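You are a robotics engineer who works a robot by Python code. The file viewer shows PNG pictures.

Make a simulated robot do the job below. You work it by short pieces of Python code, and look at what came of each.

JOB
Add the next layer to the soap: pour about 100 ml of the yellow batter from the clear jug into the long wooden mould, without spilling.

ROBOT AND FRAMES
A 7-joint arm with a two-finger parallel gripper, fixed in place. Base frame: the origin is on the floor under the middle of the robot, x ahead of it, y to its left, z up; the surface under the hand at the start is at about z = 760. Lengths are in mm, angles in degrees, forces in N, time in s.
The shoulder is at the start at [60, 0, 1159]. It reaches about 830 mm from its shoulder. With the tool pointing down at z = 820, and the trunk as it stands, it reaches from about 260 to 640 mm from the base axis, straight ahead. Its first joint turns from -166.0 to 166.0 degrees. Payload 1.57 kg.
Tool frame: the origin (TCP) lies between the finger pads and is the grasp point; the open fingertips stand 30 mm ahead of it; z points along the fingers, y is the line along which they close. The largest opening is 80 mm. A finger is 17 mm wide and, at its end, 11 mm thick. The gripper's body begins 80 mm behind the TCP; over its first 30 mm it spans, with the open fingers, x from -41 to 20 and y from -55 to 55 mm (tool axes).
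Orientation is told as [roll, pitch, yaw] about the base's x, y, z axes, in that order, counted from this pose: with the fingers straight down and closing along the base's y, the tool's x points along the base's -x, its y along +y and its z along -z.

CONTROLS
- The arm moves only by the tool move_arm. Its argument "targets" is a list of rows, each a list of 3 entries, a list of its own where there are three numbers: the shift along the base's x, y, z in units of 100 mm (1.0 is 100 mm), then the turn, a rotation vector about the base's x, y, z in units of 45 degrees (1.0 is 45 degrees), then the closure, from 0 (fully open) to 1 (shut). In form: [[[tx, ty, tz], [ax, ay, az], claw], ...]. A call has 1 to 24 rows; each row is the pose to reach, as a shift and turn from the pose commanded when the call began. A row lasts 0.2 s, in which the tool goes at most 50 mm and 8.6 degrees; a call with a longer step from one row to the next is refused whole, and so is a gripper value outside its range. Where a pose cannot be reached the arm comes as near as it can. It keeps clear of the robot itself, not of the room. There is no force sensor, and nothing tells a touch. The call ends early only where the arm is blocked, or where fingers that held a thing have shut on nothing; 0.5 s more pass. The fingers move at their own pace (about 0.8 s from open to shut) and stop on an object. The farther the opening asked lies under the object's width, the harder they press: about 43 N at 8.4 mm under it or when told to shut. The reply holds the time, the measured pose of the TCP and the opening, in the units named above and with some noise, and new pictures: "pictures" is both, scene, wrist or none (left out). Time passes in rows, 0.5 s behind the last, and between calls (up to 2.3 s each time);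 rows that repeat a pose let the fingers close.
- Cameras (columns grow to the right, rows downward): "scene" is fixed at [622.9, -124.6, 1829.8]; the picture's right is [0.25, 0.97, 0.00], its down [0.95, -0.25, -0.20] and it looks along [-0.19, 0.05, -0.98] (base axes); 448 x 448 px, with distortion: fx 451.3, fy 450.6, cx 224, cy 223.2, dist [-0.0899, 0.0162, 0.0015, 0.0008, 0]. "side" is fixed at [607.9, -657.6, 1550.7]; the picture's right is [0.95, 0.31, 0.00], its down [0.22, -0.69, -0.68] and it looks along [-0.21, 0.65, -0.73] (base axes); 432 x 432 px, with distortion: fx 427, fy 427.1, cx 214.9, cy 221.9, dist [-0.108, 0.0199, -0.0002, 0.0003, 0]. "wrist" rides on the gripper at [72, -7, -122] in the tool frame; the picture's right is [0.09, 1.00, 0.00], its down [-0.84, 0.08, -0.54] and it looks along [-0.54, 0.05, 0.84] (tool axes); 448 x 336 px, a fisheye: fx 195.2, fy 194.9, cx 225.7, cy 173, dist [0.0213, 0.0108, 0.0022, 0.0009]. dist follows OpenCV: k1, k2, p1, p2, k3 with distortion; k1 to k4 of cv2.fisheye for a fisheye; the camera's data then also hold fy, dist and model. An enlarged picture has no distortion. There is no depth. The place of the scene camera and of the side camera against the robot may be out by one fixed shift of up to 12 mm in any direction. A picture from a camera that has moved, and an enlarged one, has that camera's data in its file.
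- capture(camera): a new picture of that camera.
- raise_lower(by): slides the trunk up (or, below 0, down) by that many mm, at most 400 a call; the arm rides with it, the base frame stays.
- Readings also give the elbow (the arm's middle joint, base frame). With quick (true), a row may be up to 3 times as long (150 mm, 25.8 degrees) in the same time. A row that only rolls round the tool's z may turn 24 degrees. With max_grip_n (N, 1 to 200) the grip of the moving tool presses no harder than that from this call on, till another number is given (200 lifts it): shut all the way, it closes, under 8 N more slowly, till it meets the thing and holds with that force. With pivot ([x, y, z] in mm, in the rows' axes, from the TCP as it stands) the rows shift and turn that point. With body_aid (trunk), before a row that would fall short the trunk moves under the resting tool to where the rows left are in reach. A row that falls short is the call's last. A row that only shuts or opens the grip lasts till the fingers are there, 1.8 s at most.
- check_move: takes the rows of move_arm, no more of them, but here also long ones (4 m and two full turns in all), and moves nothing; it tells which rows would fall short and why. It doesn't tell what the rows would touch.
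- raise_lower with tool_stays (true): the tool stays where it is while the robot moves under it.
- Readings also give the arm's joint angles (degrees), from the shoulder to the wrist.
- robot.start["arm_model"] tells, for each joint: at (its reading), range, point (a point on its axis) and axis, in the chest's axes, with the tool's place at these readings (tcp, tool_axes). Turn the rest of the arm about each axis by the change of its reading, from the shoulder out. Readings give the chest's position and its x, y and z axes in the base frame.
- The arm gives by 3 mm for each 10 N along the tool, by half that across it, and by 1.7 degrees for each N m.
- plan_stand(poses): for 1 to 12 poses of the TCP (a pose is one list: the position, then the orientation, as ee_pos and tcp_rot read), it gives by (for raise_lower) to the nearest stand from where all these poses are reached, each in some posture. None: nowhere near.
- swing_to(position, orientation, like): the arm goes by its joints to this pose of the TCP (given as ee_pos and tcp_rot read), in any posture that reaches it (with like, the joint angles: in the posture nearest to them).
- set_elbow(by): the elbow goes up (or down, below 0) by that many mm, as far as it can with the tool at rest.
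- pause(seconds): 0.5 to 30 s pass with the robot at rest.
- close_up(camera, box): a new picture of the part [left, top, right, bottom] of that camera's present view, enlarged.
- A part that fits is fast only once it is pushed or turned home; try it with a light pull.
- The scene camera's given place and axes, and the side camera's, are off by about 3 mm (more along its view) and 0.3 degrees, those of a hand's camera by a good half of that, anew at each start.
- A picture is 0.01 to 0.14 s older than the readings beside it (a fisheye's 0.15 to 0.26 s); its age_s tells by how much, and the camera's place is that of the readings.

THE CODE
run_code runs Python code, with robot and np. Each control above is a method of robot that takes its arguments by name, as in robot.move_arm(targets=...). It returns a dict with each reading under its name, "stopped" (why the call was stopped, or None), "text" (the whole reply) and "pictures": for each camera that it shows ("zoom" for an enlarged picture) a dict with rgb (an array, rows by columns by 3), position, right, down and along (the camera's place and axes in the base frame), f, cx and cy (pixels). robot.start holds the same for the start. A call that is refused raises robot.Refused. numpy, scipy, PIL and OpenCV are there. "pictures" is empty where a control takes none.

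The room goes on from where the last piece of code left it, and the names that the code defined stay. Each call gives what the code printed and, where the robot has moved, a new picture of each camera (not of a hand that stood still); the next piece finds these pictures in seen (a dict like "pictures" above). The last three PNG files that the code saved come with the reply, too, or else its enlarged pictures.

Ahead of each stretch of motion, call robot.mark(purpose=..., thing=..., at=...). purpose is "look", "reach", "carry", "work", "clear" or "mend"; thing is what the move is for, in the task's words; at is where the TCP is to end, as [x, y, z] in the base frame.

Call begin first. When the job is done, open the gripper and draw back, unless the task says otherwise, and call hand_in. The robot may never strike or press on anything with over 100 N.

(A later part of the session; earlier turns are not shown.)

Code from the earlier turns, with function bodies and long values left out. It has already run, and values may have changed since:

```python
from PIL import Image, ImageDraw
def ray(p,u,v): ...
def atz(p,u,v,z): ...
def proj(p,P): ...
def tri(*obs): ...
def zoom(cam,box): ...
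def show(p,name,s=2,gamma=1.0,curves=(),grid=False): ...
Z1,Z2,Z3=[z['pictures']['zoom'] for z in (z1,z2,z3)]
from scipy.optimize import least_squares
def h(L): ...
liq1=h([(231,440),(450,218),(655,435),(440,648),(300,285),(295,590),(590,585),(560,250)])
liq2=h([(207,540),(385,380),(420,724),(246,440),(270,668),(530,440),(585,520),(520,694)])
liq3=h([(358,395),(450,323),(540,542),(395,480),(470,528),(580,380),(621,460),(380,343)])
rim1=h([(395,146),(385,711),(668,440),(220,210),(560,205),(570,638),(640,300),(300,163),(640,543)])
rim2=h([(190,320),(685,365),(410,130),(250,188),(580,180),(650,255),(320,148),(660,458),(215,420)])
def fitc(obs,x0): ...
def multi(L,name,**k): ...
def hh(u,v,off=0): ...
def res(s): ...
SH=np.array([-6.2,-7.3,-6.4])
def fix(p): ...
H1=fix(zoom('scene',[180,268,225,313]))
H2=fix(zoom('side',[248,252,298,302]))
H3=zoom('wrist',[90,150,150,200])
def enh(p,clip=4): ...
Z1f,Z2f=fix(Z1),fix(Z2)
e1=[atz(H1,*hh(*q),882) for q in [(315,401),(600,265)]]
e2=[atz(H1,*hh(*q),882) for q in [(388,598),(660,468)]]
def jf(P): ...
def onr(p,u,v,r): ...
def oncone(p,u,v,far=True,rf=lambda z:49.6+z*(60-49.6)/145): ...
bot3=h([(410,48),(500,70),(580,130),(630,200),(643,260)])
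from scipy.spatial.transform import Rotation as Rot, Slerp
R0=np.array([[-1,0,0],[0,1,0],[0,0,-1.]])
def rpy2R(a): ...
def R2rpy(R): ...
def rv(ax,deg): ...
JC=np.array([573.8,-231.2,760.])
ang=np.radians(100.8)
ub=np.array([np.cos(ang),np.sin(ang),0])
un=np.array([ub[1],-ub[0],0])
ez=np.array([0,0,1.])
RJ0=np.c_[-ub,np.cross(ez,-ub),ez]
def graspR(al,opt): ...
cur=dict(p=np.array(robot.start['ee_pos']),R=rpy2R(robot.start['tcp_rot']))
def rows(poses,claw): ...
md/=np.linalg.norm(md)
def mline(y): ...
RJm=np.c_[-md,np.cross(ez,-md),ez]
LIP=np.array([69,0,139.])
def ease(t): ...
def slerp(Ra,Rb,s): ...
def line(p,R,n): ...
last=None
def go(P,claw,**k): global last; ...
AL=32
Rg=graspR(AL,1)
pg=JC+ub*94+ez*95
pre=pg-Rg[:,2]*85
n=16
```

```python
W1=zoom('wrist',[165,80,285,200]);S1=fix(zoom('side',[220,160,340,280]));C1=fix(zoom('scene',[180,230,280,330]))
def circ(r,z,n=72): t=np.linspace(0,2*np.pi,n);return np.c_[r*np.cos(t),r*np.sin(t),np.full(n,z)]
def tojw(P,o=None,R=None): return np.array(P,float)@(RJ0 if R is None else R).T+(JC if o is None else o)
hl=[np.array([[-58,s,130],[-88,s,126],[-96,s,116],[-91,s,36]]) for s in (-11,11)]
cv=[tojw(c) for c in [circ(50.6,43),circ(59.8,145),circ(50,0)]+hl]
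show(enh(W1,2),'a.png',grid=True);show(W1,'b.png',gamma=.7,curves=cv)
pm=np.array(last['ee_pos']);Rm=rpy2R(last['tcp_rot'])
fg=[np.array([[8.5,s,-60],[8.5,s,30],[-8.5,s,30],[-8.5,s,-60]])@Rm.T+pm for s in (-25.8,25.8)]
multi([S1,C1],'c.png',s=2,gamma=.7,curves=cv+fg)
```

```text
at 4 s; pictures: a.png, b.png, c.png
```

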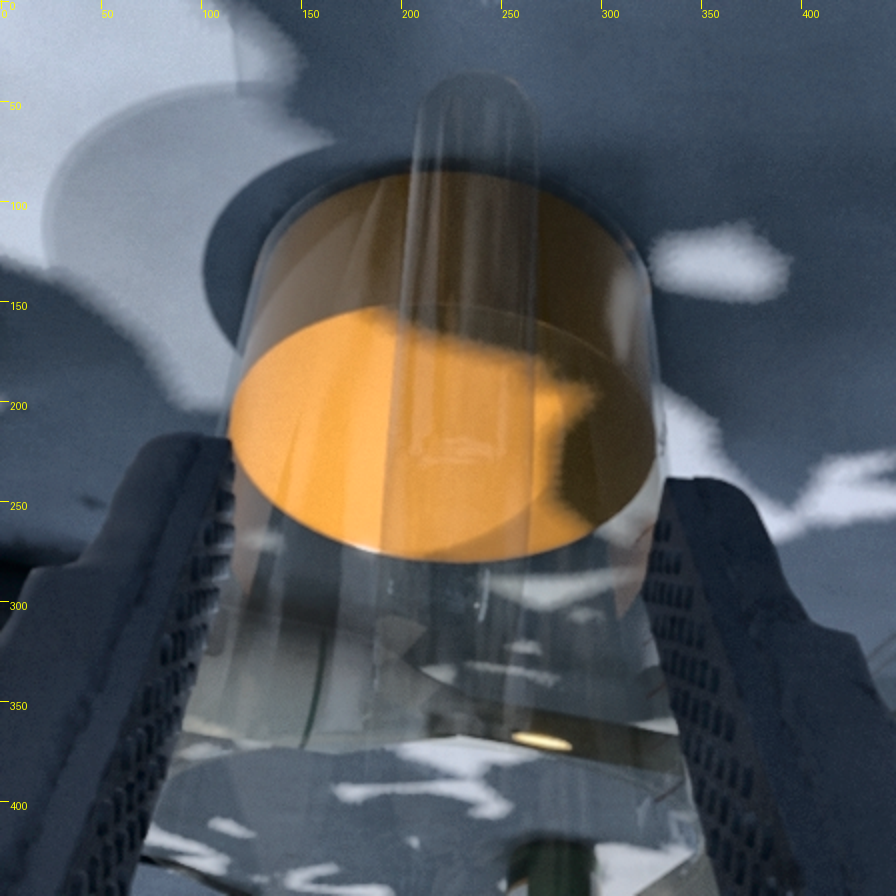

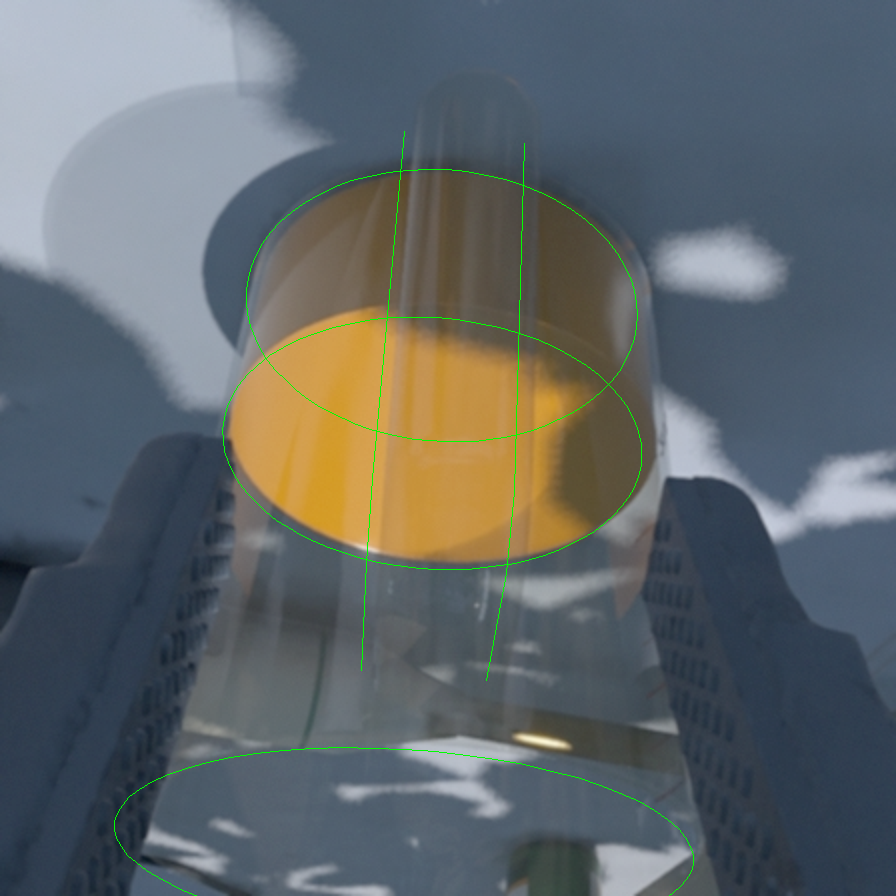

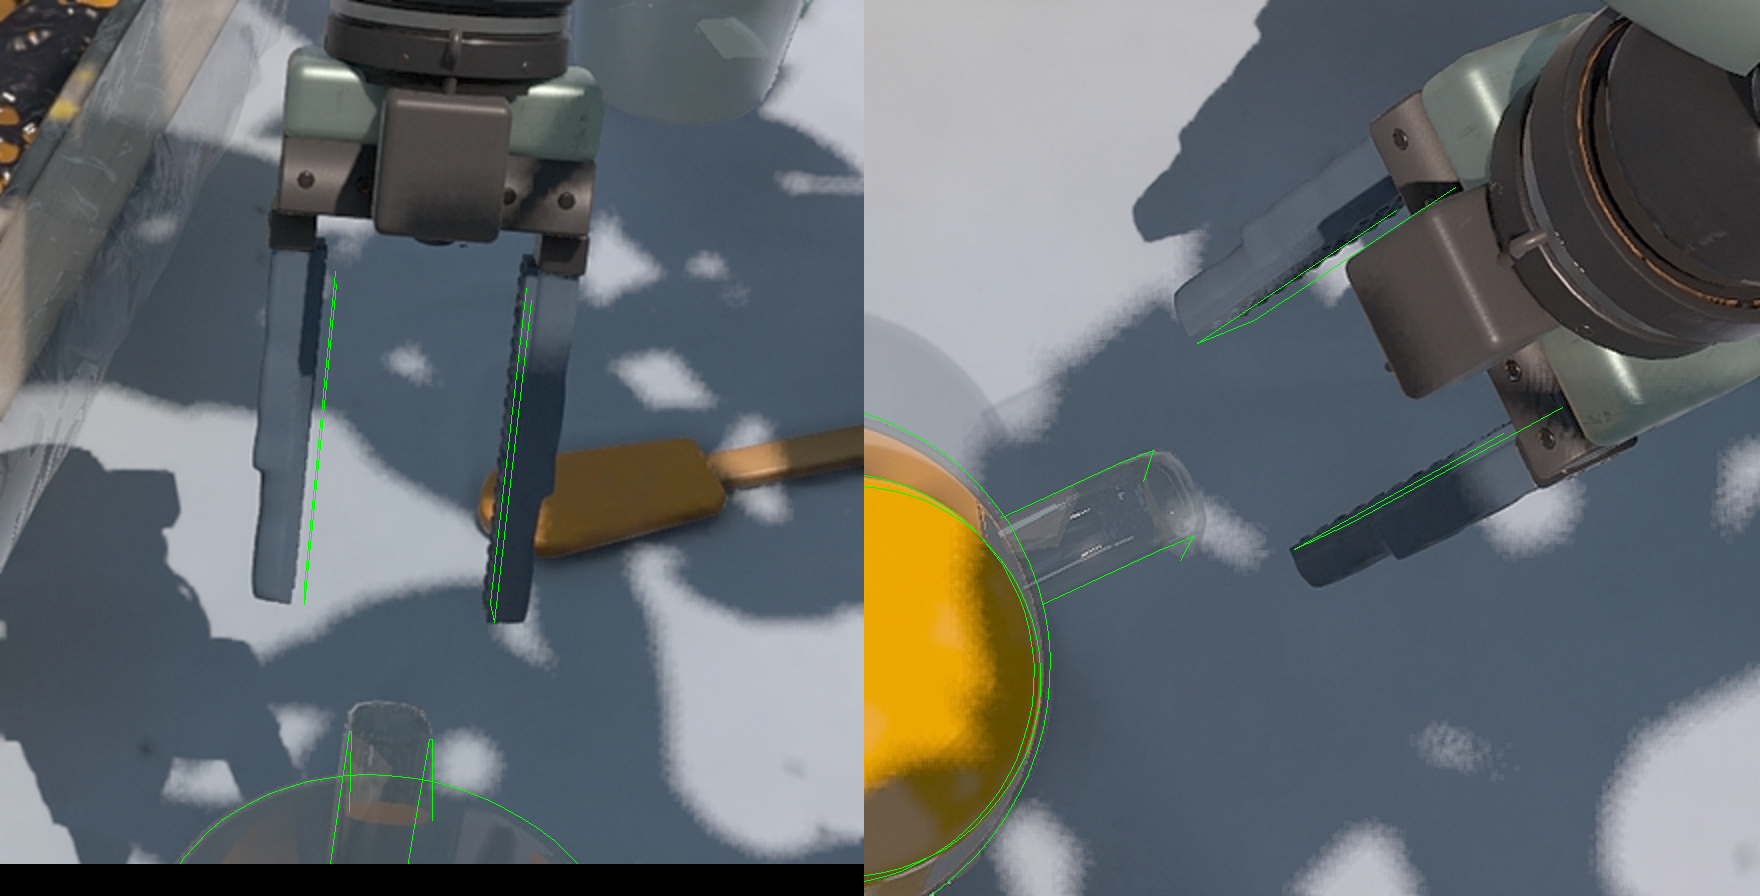

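```python
liqW=h([(231,420),(245,375),(290,333),(370,308),(470,305),(560,327),(620,367),(655,440),(640,490),(595,528),(530,555),(460,563),(380,552),(300,517),(250,472)])
botW=h([(440,172),(380,178),(320,203),(275,245),(520,183),(580,212),(625,255)])
print(fitc([(W1,liqW),(Z3,liq3)],[580,-240,800,50]))
for z in (800,802,804,806):
    f=lambda x:[np.hypot(*(atz(W1,u,v,z)[:2]-x[:2]))-x[2] for u,v in liqW]
    s=least_squares(f,[575,-230,50.]);c=s.x
    g=lambda x:[np.hypot(*(atz(W1,u,v,x[0])[:2]-c[:2]))-x[1] for u,v in botW]
    t=least_squares(g,[762,48.]);print(z,c.round(1),s.fun.std().round(2),t.x.round(1),t.fun.std().round(2))
print('fingers',tri((S1,*hh(292,603)),(C1,*hh(1194,339,864))),pm+Rm@[-8,-25.8,30],tri((S1,*hh(487,621)),(C1,*hh(1290,547,864))),pm+Rm@[-8,25.8,30])
W2=zoom('wrist',[187,85,262,160]);show(W2,'a.png',gamma=.6,grid=True)
S2=fix(zoom('side',[232,292,304,364]));show(S2,'b.png',gamma=.6,grid=True)
C2=fix(zoom('scene',[138,268,213,343]));show(C2,'c.png',gamma=.6,grid=True)
S3=fix(zoom('side',[236,266,308,338]))
```

```text
(array([ 578.6, -238.5,  794. ,   52.6]), array([ 1. ,  1.3,  1.7,  0.8,  0.7,  1.1,  0.5, -0.3, -0.1, -0.6,  0.5,
        0.9,  0.1, -0.8,  0. , -0.5, -1.9, -0.1,  1. , -0.2, -1.9, -2.3,
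       -0.7]))
800 [ 576.4 -230.    51.4] 0.52 [760.3  49.2] 0.22
802 [ 575.8 -227.4   50.9] 0.51 [762.8  48.7] 0.22
804 [ 575.2 -224.7   50.3] 0.51 [765.2  48.2] 0.22
806 [ 574.6 -222.    49.8] 0.5 [767.6  47.6] 0.21
fingers (array([ 523.9, -123.4,  905.2]), [1.2, 1.2]) [ 525.95987309 -122.57778547  905.29791123] (array([ 575.6, -114.1,  906.1]), [0.6, 0.6]) [ 576.66269339 -112.99738812  905.29791123]
at 4 s; pictures: a.png, b.png, c.png
```

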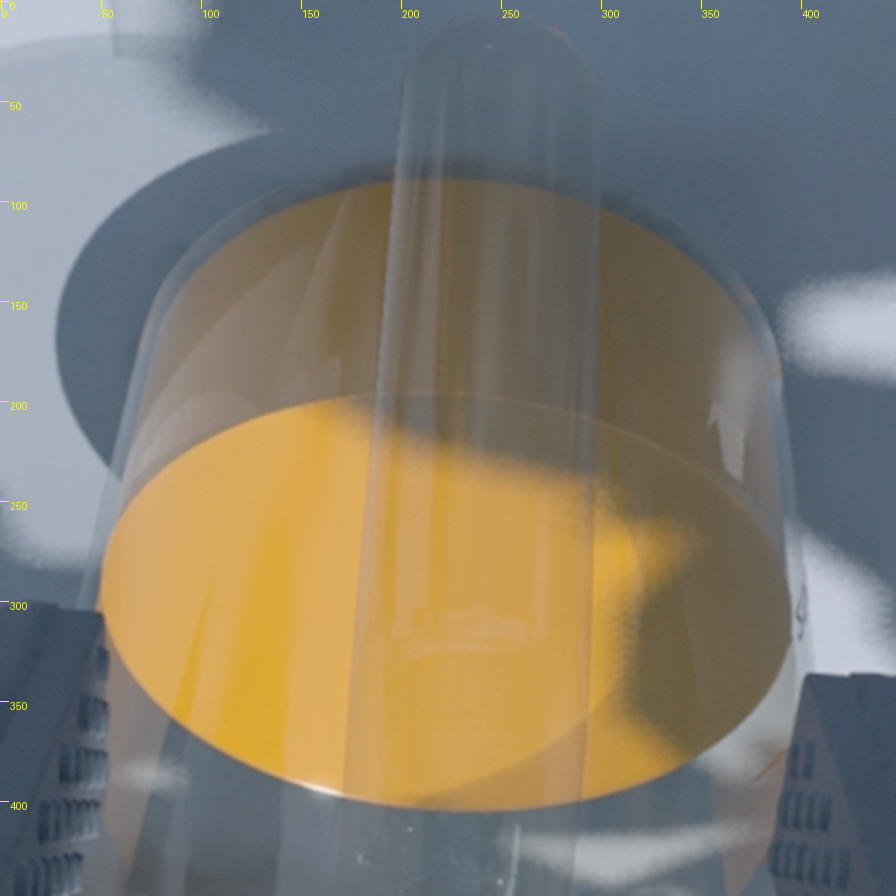

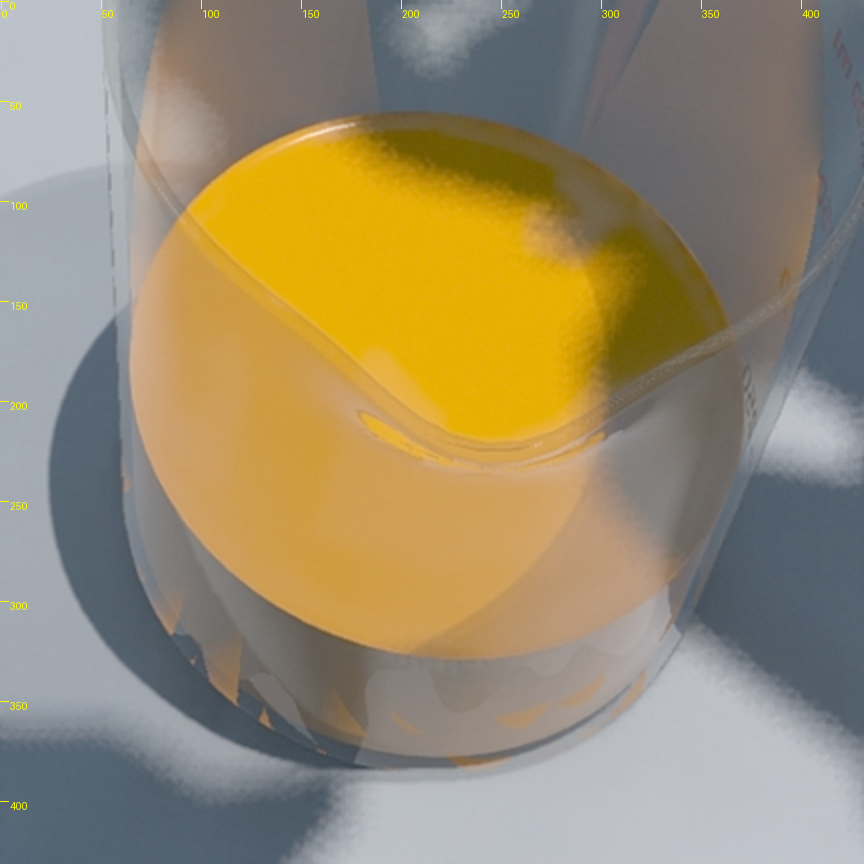

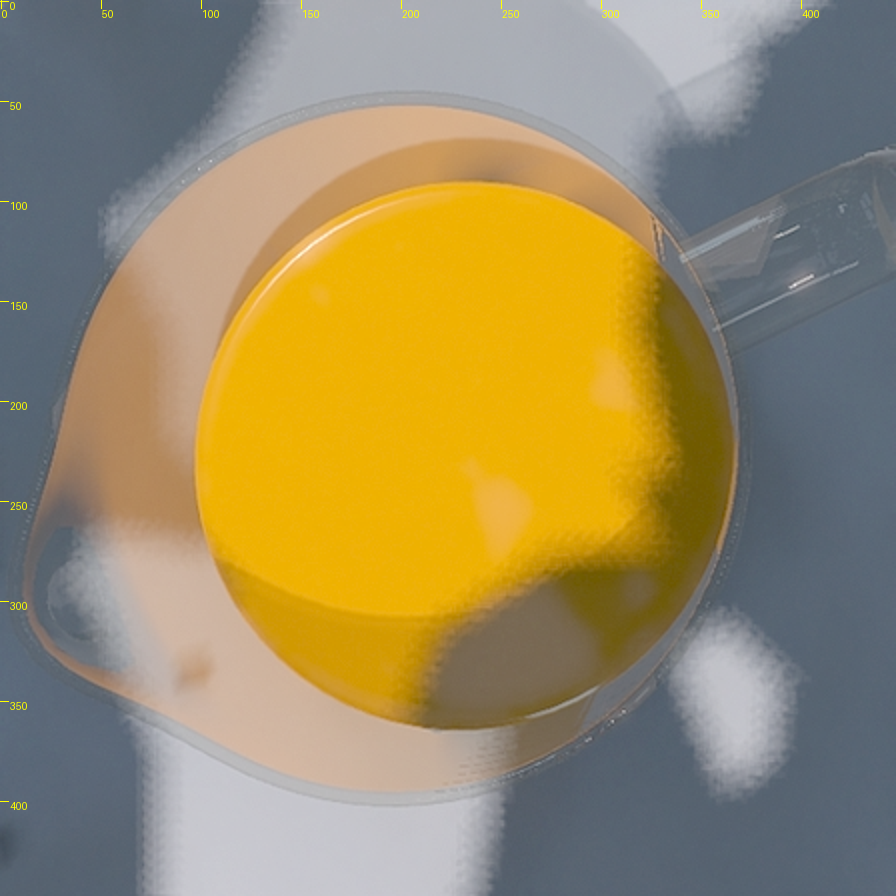

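```python
SH0=SH.copy();SH=np.array([-4.3,-5.8,-6.4])
JC=np.array([576.0,-229.0,760.])
pg=JC+ub*94+ez*95+un*0.8
robot.mark(purpose='reach',thing='clear jug',at=[float(x) for x in pg])
P=line(pg,Rg,7)+[(pg,Rg)]
r=go(P,[0.35]*5+[0.42,0.5]+[1.0])
```

```text
clock: 6.0
ee_pos: [559.2, -138.5, 854.5]
tcp_rot: [-0.2, -32.1, -79.2]
grip_width: 22.1
joint angles: [40.8, 92.5, -113.5, 82.4, -111.6, 85.0, -53.9]
elbow: [305.1, -175.3, 1159.0]
joints allow a turn about the tool's z of: [250.0, -120.0]
trunk travel left (down, up): [-534.0, 456.0]
chest position: [-0.5, -0.1, 1158.5]
chest axes: [[1.0, 0.0, 0.0], [0.0, 1.0, 0.0], [0.0, 0.0, 1.0]]
cmd [ 559.2 -136.5  855. ] [  0.  -32.  -79.2] stopped None
at 6 s; pictures: scene, wrist, side
```

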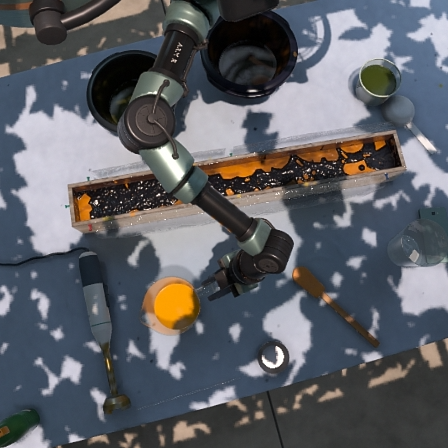

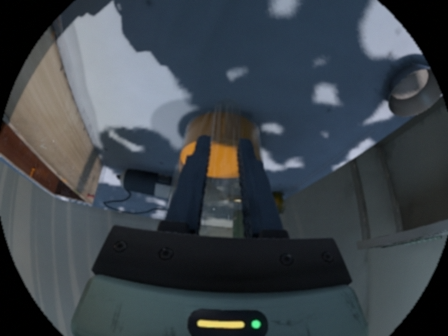

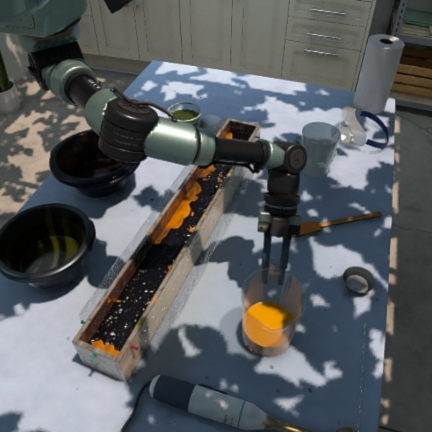

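```python
G0=dict(p=np.array(last['ee_pos']),R=rpy2R(last['tcp_rot']))
WB=[165,95,277,207]
Wg=zoom('wrist',WB);Sg=fix(zoom('side',[215,250,330,365]));Cg=fix(zoom('scene',[130,260,225,355]))
robot.mark(purpose='carry',thing='clear jug',at=[345,130,1060])
r=go(line(pg+np.array([-15,10,70]),Rg,6),1.0)
Wl=zoom('wrist',WB)
cv=[tojw(c) for c in [circ(50.9,41.5),circ(59.8,145),circ(48.6,2.3)]+hl]
multi([Wg,Wl],'a.png',s=2,gamma=.6,grid=True)
multi([Sg,Cg],'b.png',s=2,gamma=.6,curves=cv)
show(Wg,'c.png',gamma=.6,curves=cv)
```

```text
clock: 7.7
ee_pos: [543.5, -128.2, 924.9]
tcp_rot: [-0.2, -31.6, -79.2]
grip_width: 22.1
joint angles: [44.7, 99.3, -106.9, 90.9, -106.7, 91.7, -53.6]
elbow: [291.6, -187.2, 1199.5]
joints allow a turn about the tool's z of: [240.0, -120.0]
trunk travel left (down, up): [-534.0, 456.0]
chest position: [-0.1, -0.3, 1159.3]
chest axes: [[1.0, 0.0, -0.0004], [0.0, 1.0, 0.0002], [0.0004, -0.0002, 1.0]]
cmd [ 544.2 -126.5  925. ] [  0.  -32.  -79.2] stopped None
at 8 s; pictures: scene, wrist, side, a.png, b.png, c.png
```

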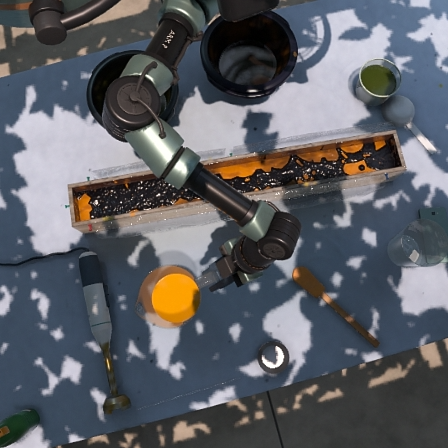

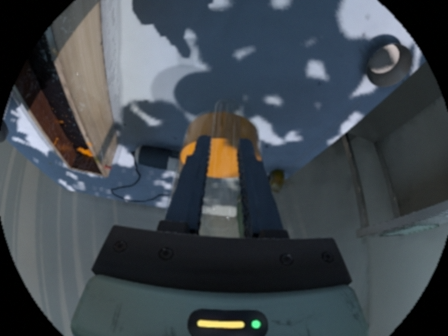

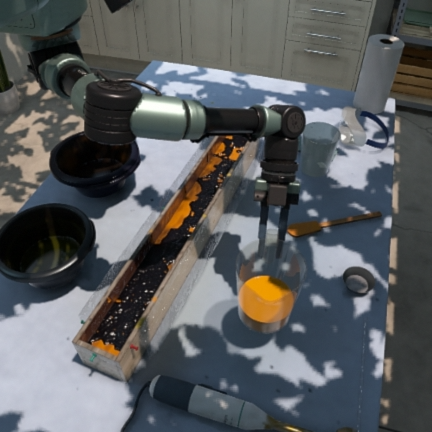

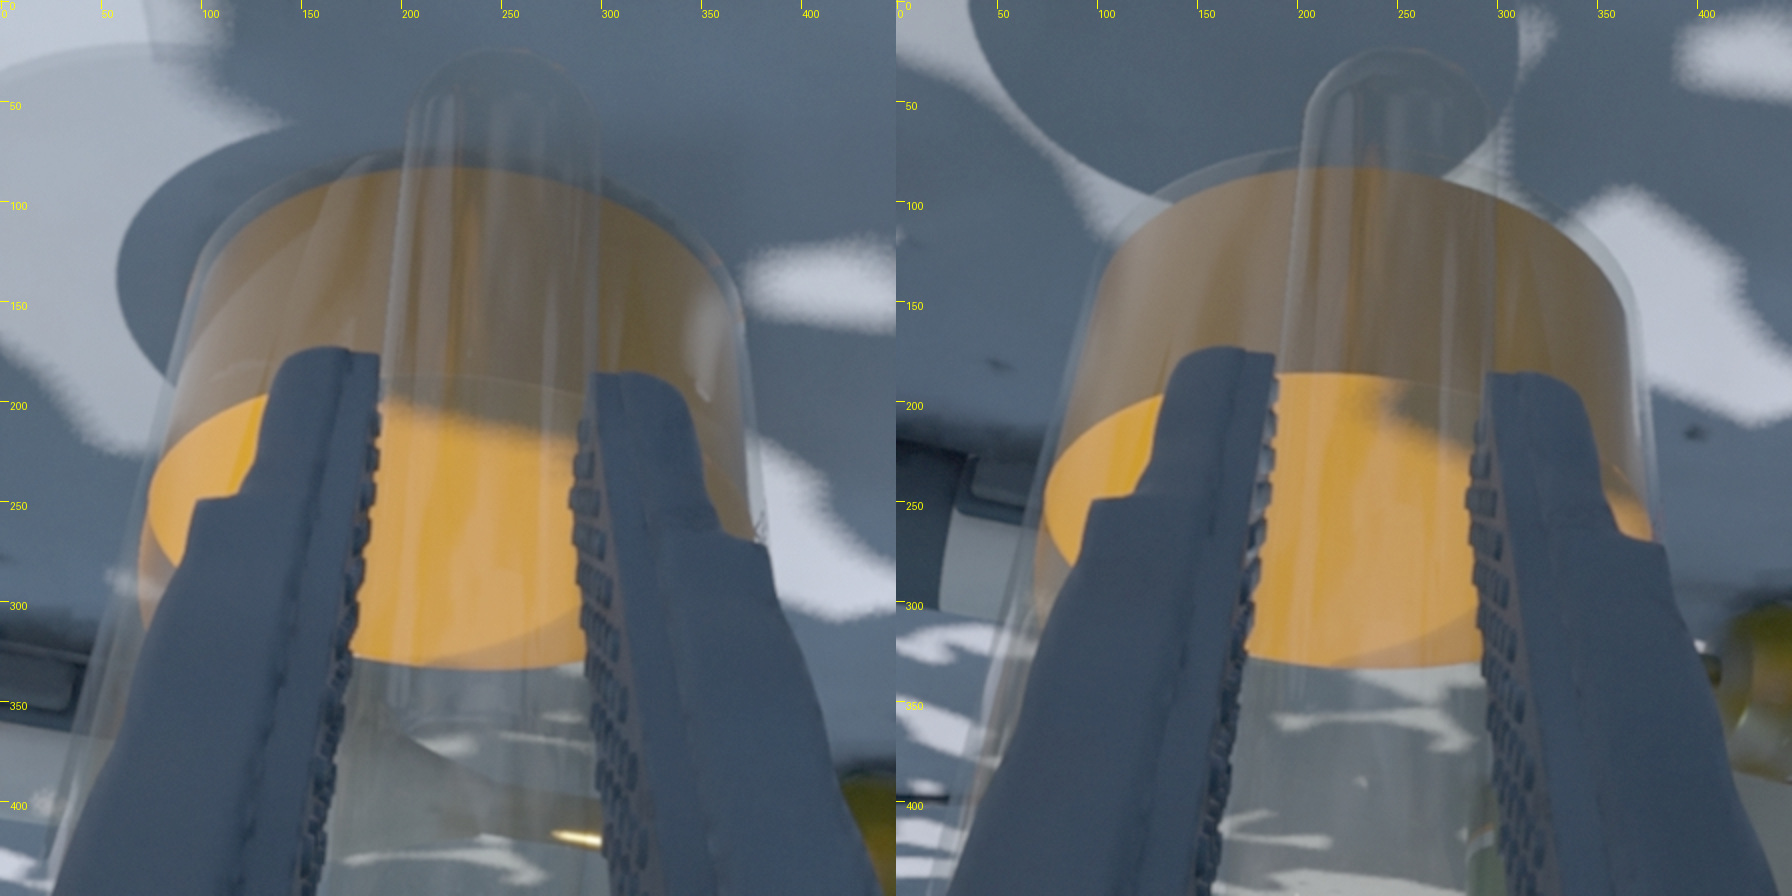

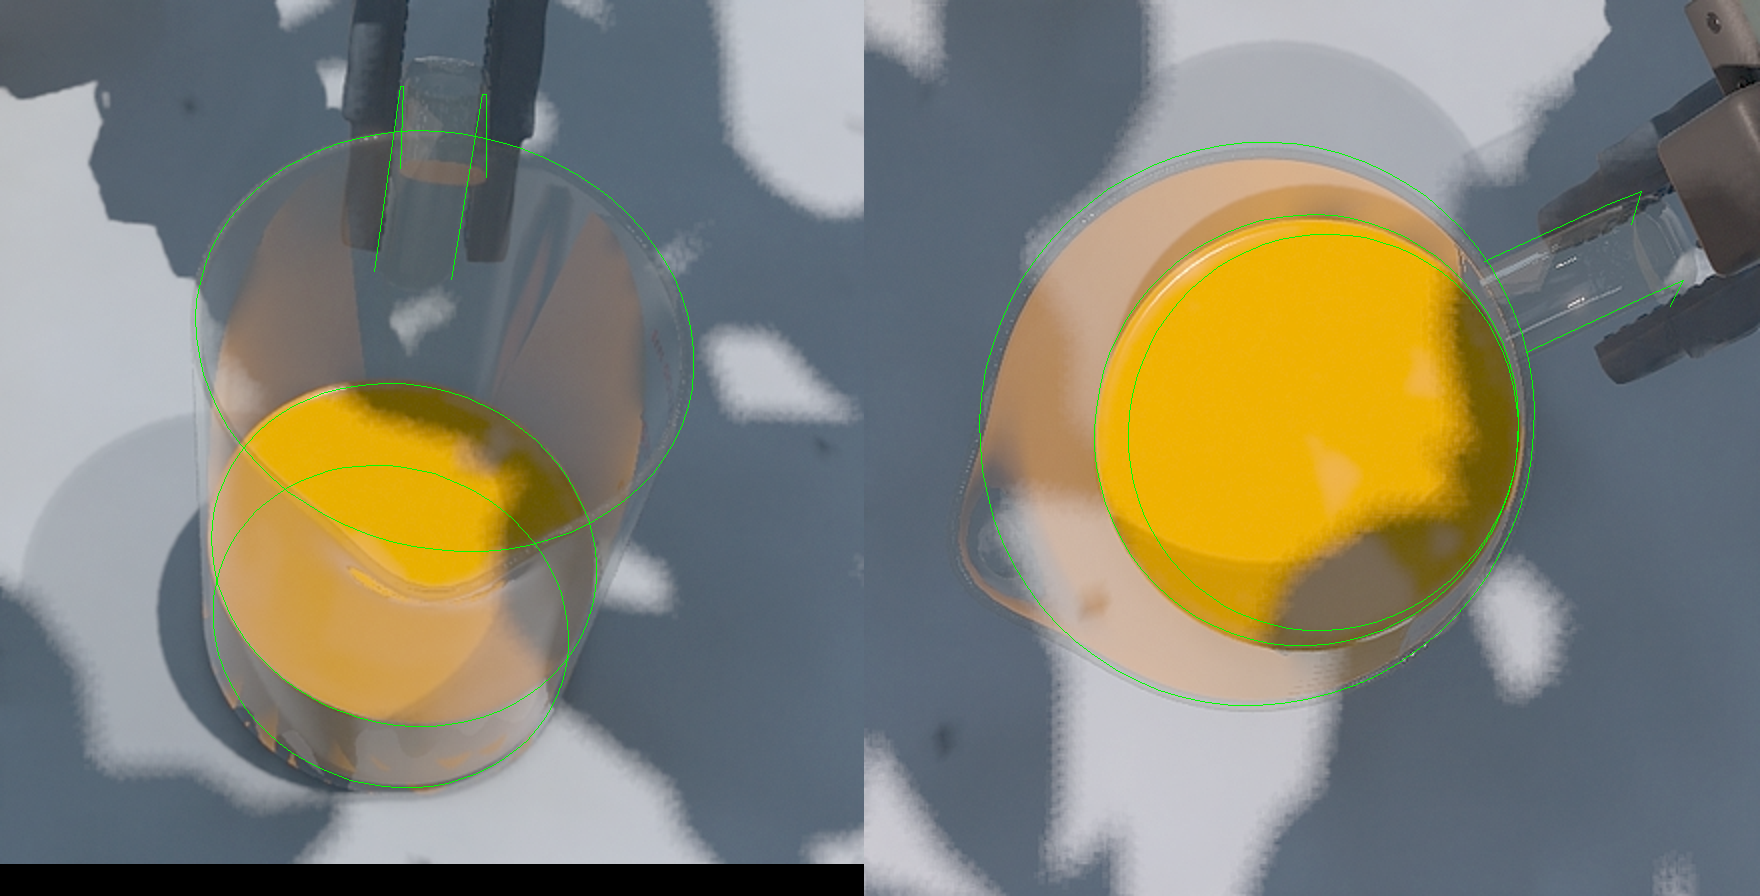

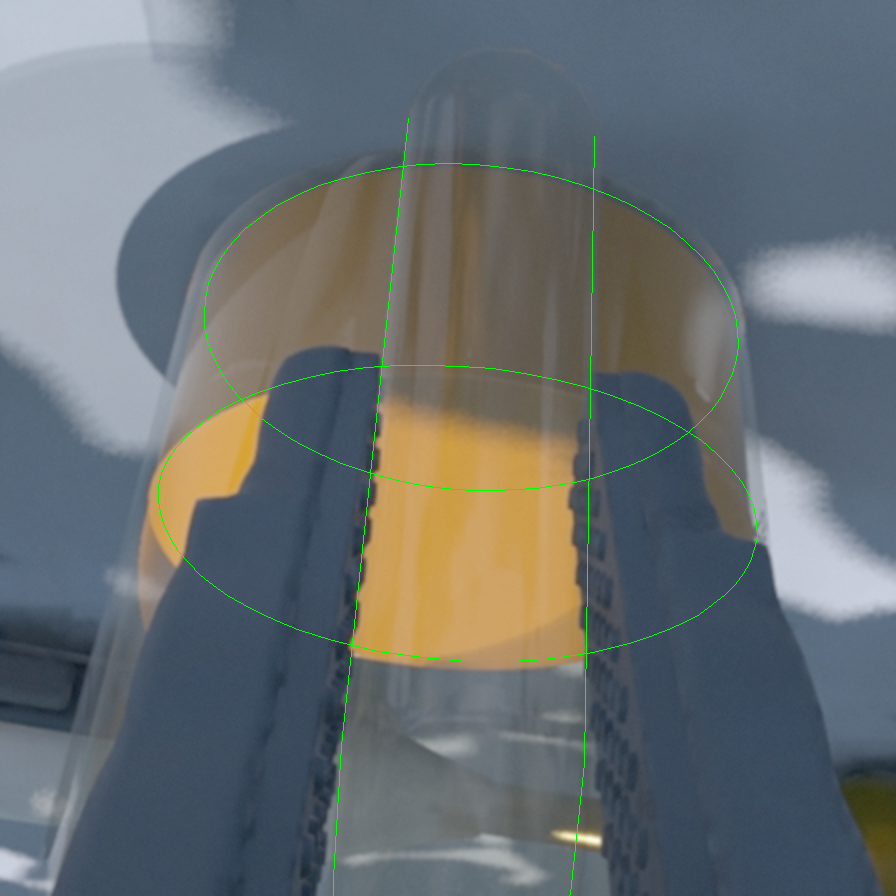

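```python
liqW2=h([(101,585),(110,535),(150,478),(220,431),(320,400),(430,391),(560,403),(660,438),(740,495),(785,565),(790,640),(760,700),(690,757),(600,794),(470,811),(330,793),(240,763),(160,706),(115,645)])
botW2=h([(450,178),(370,184),(300,205),(230,243),(185,285),(540,188),(620,212),(700,262),(750,320)])
liqG=h([(149,500),(160,462),(200,425),(265,394),(450,376),(560,387),(160,540),(180,565),(360,656),(470,669),(580,662),(720,465)])
botG=h([(450,167),(350,176),(280,203),(225,250),(550,179),(640,209),(700,251)])
def res(x):
    cx,cy,zl,rl,rb=x[:5];zb=762.4;d=x[5:8];r=[]
    Wq=dict(Wg);Wq['position']=Wg['position']+d
    for p,L,z,rr in [(W2,liqW2,zl,rl),(W2,botW2,zb,rb),(Wq,liqG,zl,rl),(Wq,botG,zb,rb)]:
        q=proj(p,circ(rr,z,2000)+[cx,cy,0])
        for u in L:
            i=np.argmin(((q-u)**2).sum(1));t=q[(i+1)%1999]-q[i-2 if i==0 else i-1];t/=np.linalg.norm(t);e=np.array(u)-q[i];r.append(t[0]*e[1]-t[1]*e[0])
    return r+list(d*0.7)
s=least_squares(res,[576,-229,802,51,48.6,0.1,0.1,0.1],x_scale=1,diff_step=1e-4);print(s.x.round(2),np.round(s.fun,1))
# radius of the level from the scene zoom
liqC2=h([(195,460),(470,181),(733,455),(460,730),(276,265),(270,643),(660,645),(640,243)])
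for z in (802,):
    f=lambda x:[np.hypot(*(atz(C2,u,v,z)[:2]-x[:2]))-x[2] for u,v in liqC2]
    t=least_squares(f,[575,-230,50.]);print(t.x,t.fun.round(1))
liqS2=h([(130,365),(410,112),(460,659),(745,420),(190,210),(220,560),(640,195),(680,575),(320,630),(570,642)])
f=lambda x:[np.hypot(*(atz(S2,u,v,802)[:2]-x[:2]))-x[2] for u,v in liqS2]
t=least_squares(f,[575,-230,50.]);print(t.x,t.fun.round(1))
rimin=h([(410,105),(390,790),(738,440),(200,180),(620,185),(250,755)])
f=lambda x:[np.hypot(*(atz(C2,u,v,904)[:2]-x[:2]))-x[2] for u,v in rimin]
t=least_squares(f,[575,-230,50.]);print(t.x,t.fun.round(1))
```

```text
[ 5.7591e+02 -2.2730e+02  8.0196e+02  5.1170e+01  4.8670e+01  4.9000e-01
 -3.0000e-02 -2.1200e+00] [ 0.3  0.6  0.3 -0.2 -1.  -1.4  0.9  1.8  1.4  0.1 -0.9 -1.5 -1.7 -0.8
  0.1  0.3  1.9  0.8  0.5 -0.4 -0.3 -1.2 -1.3 -0.6 -0.2  0.8  0.8  0.8
  0.9  1.3  0.  -0.1 -2.2 -0.1 -0.1 -1.2 -0.  -0.2 -0.4 -1.2 -0.7  0.5
  0.2 -0.7 -0.6  1.2  2.   0.3 -0.  -1.5]
[ 575.16733344 -230.13518161   50.93948601] [ 0.3  0.1 -0.4  0.1  0.  -0.6  0.5 -0. ]
[ 573.20811324 -230.32310052   51.07161655] [ 0.3  0.1 -0.2 -0.1 -0.4 -0.1  0.1  0.1  0.2 -0.1]
[ 575.08185737 -230.54391971   57.19473329] [ 0.2  0.1  0.1 -0.1 -0.2 -0.1]
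at 8 s; pictures: none, as the robot has not moved
```

```python
from scipy.optimize import brentq
ZB=2.4;rin=lambda z:48.6+0.0607*(z-ZB)
zs=np.linspace(ZB,144.5,1500)
def vol(n,c):
    # volume of points with n.p<c in the jug frame
    s=np.hypot(n[0],n[1])+1e-9;r=rin(zs);d=np.clip((n[2]*zs-c)/s/r,-1,1)
    return np.trapezoid(r*r*(np.arccos(d)-d*np.sqrt(1-d*d)),zs)/1000 if hasattr(np,'trapezoid') else np.trapz(r*r*(np.arccos(d)-d*np.sqrt(1-d*d)),zs)/1000
def nup(th): t=np.radians(th);return np.array([-np.sin(t),0,np.cos(t)])
V0=vol(nup(0.01),42.0);print(V0)
for th in range(56,80,2):
    n=nup(th);print(th,round(vol(n,n@[57.2,0,144.5])),round(vol(n,n@[67.5,0,139.5])),round(vol(n,n@[67.5,0,144.5])))
JC=np.array([575.7,-228.6,760.])
tj=RJ0.T@(G0['p']-JC-[0,0,1.0]);Rj=RJ0.T@G0['R'];print(tj)
def jugpose(p,R): RJ=R@Rj.T;return p-RJ@tj,RJ
def meas(): return jugpose(np.array(last['ee_pos']),rpy2R(last['tcp_rot']))
def toolpose(o,RJ): return o+RJ@tj,RJ@Rj
A_=np.array([306.05,-392.2,0])+[SH[0],SH[1],0];B_=np.array([367.25,356.4,0])+[SH[0],SH[1],0]
md=(B_-A_)/np.linalg.norm(B_-A_)
def mline(y): return A_+md*(y-A_[1])/md[1]
RJm=np.c_[-md,np.cross(ez,-md),ez]
OUT=np.r_[circ(51,0),circ(60,145),[[70,0,138]]]
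def pourpose(y,th,clear=12):
    R=RJm@rv([0,1,0],th);low=(OUT@R.T)[:,2].min();lipz=(R@LIP)[2]
    lip=mline(y)+ez*(850+clear+lipz-low);return lip-R@LIP,R
for th in (50,55,60,65,70,75):
    o,R=pourpose(0,th);print(th,(o+R@LIP).round(),toolpose(o,R)[0].round())
for seq in ([(100,55),(100,64),(0,66),(-100,68),(-200,70),(-280,75),(-280,50)],[(-280,55),(-280,64),(-100,66),(0,68),(100,70),(250,75),(250,50)],[(270,55),(270,64),(0,68),(-300,76)]):
    print(robot.check_move(targets=rows([toolpose(*pourpose(*q)) for q in seq],1))['text'])
```

```text
308.4339814325983
56 488 334 369
58 442 291 324
60 397 251 280
62 353 213 239
64 311 178 200
66 271 145 164
68 232 115 131
70 196 88 101
72 162 64 74
74 130 42 50
76 100 25 30
78 73 11 15
[-91.59587298   0.67531681  93.5       ]
50 [334.   0. 938.] [ 346.  138. 1031.]
55 [334.   0. 927.] [ 346.  129. 1032.]
60 [334.   0. 916.] [ 345.  119. 1032.]
65 [334.   0. 904.] [ 344.  109. 1031.]
70 [334.   0. 893.] [ 343.   97. 1028.]
75 [334.   0. 881.] [ 342.   85. 1024.]
every row is in reach
every row is in reach
every row is in reach
at 8 s; pictures: scene, wrist, side
```

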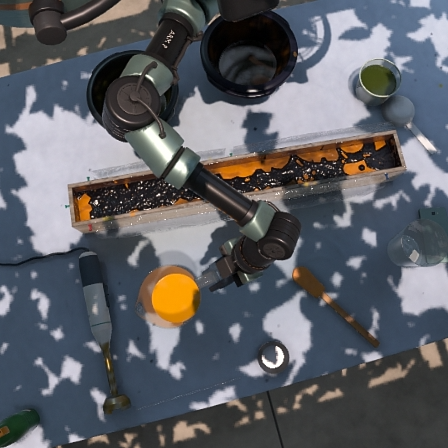

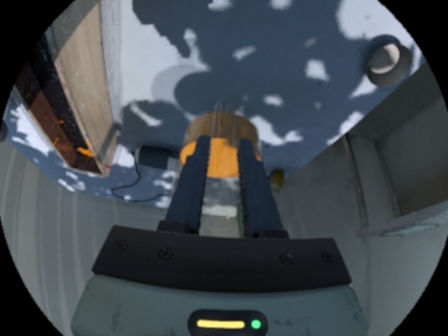

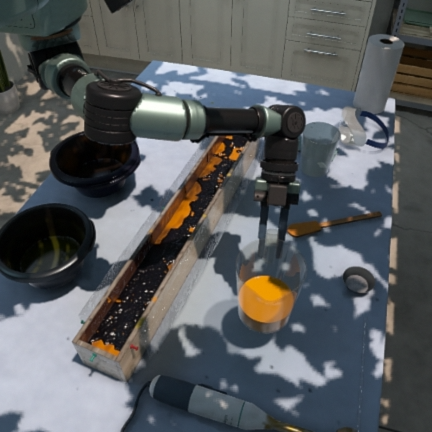

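```python
sc,sd=fix(robot.start['pictures']['scene']),fix(robot.start['pictures']['side'])
print('green cup',tri((sc,381,78),(sd,184,112)),'clear cup',tri((sc,424,243),(sd,321,132)))
CL=7
o0,Ra=jugpose(cur['p'],cur['R']);o1,Rb=pourpose(170,53,CL)
low0=(OUT@Ra.T)[:,2].min()+o0[2]
n=22;P=[]
cl=lambda x:min(1,max(0,x))
for i in range(1,n+1):
    t=i/n
    R=slerp(Ra,RJm,ease(cl(t/0.7)))@rv([0,1,0],53*ease(cl((t-0.15)/0.85)))
    xy=o0+(o1-o0)*ease(cl(t/0.85))
    low=low0+(885-low0)*ease(cl(t/0.3))+(850+CL-885)*ease(cl((t-0.65)/0.35))
    o=np.array([xy[0],xy[1],low-(OUT@R.T)[:,2].min()]);P.append(toolpose(o,R))
robot.mark(purpose='carry',thing='clear jug',at=[float(x) for x in P[-1][0]])
r=go(P,1.0)
def surf(nj,c):
    t=np.linspace(0,2*np.pi,361);a=nj[0]*np.cos(t)+nj[1]*np.sin(t)
    z=(c-a*(48.6-0.0607*ZB))/(nj[2]+a*0.0607);r=rin(z);Q=np.c_[r*np.cos(t),r*np.sin(t),z]
    Q=Q[z>=ZB];return np.r_[Q,Q[:1]]
def curves(V):
    o,R=meas();nj=R.T@ez
    C=[circ(48.6,ZB),circ(59.8,145),np.array([LIP])]
    for v in np.atleast_1d(V):
        c=brentq(lambda c:vol(nj,c)-v,-60,150);C.append(surf(nj,c))
    return [tojw(c,o,R) for c in C]
def look(V,half=55):
    global Wn,Sn,Cn
    o,R=meas();print('tilt',np.degrees(np.arccos(R[2,2])).round(2),'lip',(o+R@LIP).round(1),'mould x',mline((o+R@LIP)[1])[0].round(1))
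    ctr=o+R@[25,0,85]
    out=[]
    for nm,p in (('side',sd),('scene',sc)):
        u,v=proj(p,ctr)[0];out.append(fix(zoom(nm,[int(u-half),int(v-half),int(u+half),int(v+half)])))
    Sn,Cn=out;Wn=zoom('wrist',WB)
    multi([Sn,Cn],'a.png',s=2,gamma=.7);multi([Sn,Cn],'b.png',s=2,gamma=.7,curves=curves(V))
    show(Wn,'t1.bmp',gamma=.7,grid=True);show(Wn,'t2.bmp',gamma=.7,curves=curves(V))
    O=Image.new('RGB',(1792,896));O.paste(Image.open('t1.bmp'),(0,0));O.paste(Image.open('t2.bmp'),(896,0));O.save('c.png')
look(V0)
```

```text
green cup (array([168.5, 385.3, 827.9]), [0.9, 0.9]) clear cup (array([585.2, 317.5, 889.9]), [0.9, 0.9])
clock: 12.4
ee_pos: [359.0, 303.7, 1028.1]
tcp_rot: [-0.5, 20.5, -94.9]
grip_width: 22.1
joint angles: [20.3, 96.9, -79.9, 113.8, -82.5, 76.1, 9.7]
elbow: [347.3, -74.5, 1200.8]
joints allow a turn about the tool's z of: [160.0, -180.0]
trunk travel left (down, up): [-534.0, 456.0]
chest position: [-0.3, 0.1, 1158.8]
chest axes: [[1.0, 0.0, -0.0002], [0.0, 1.0, -0.0002], [0.0002, 0.0002, 1.0]]
cmd [ 359.7  302.5 1027.2] [ -0.2  20.9 -94.7] stopped None
tilt 52.6 lip [346.7 170.6 928.2] mould x 348.2
at 13 s; pictures: scene, wrist, side, a.png, b.png, c.png
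```

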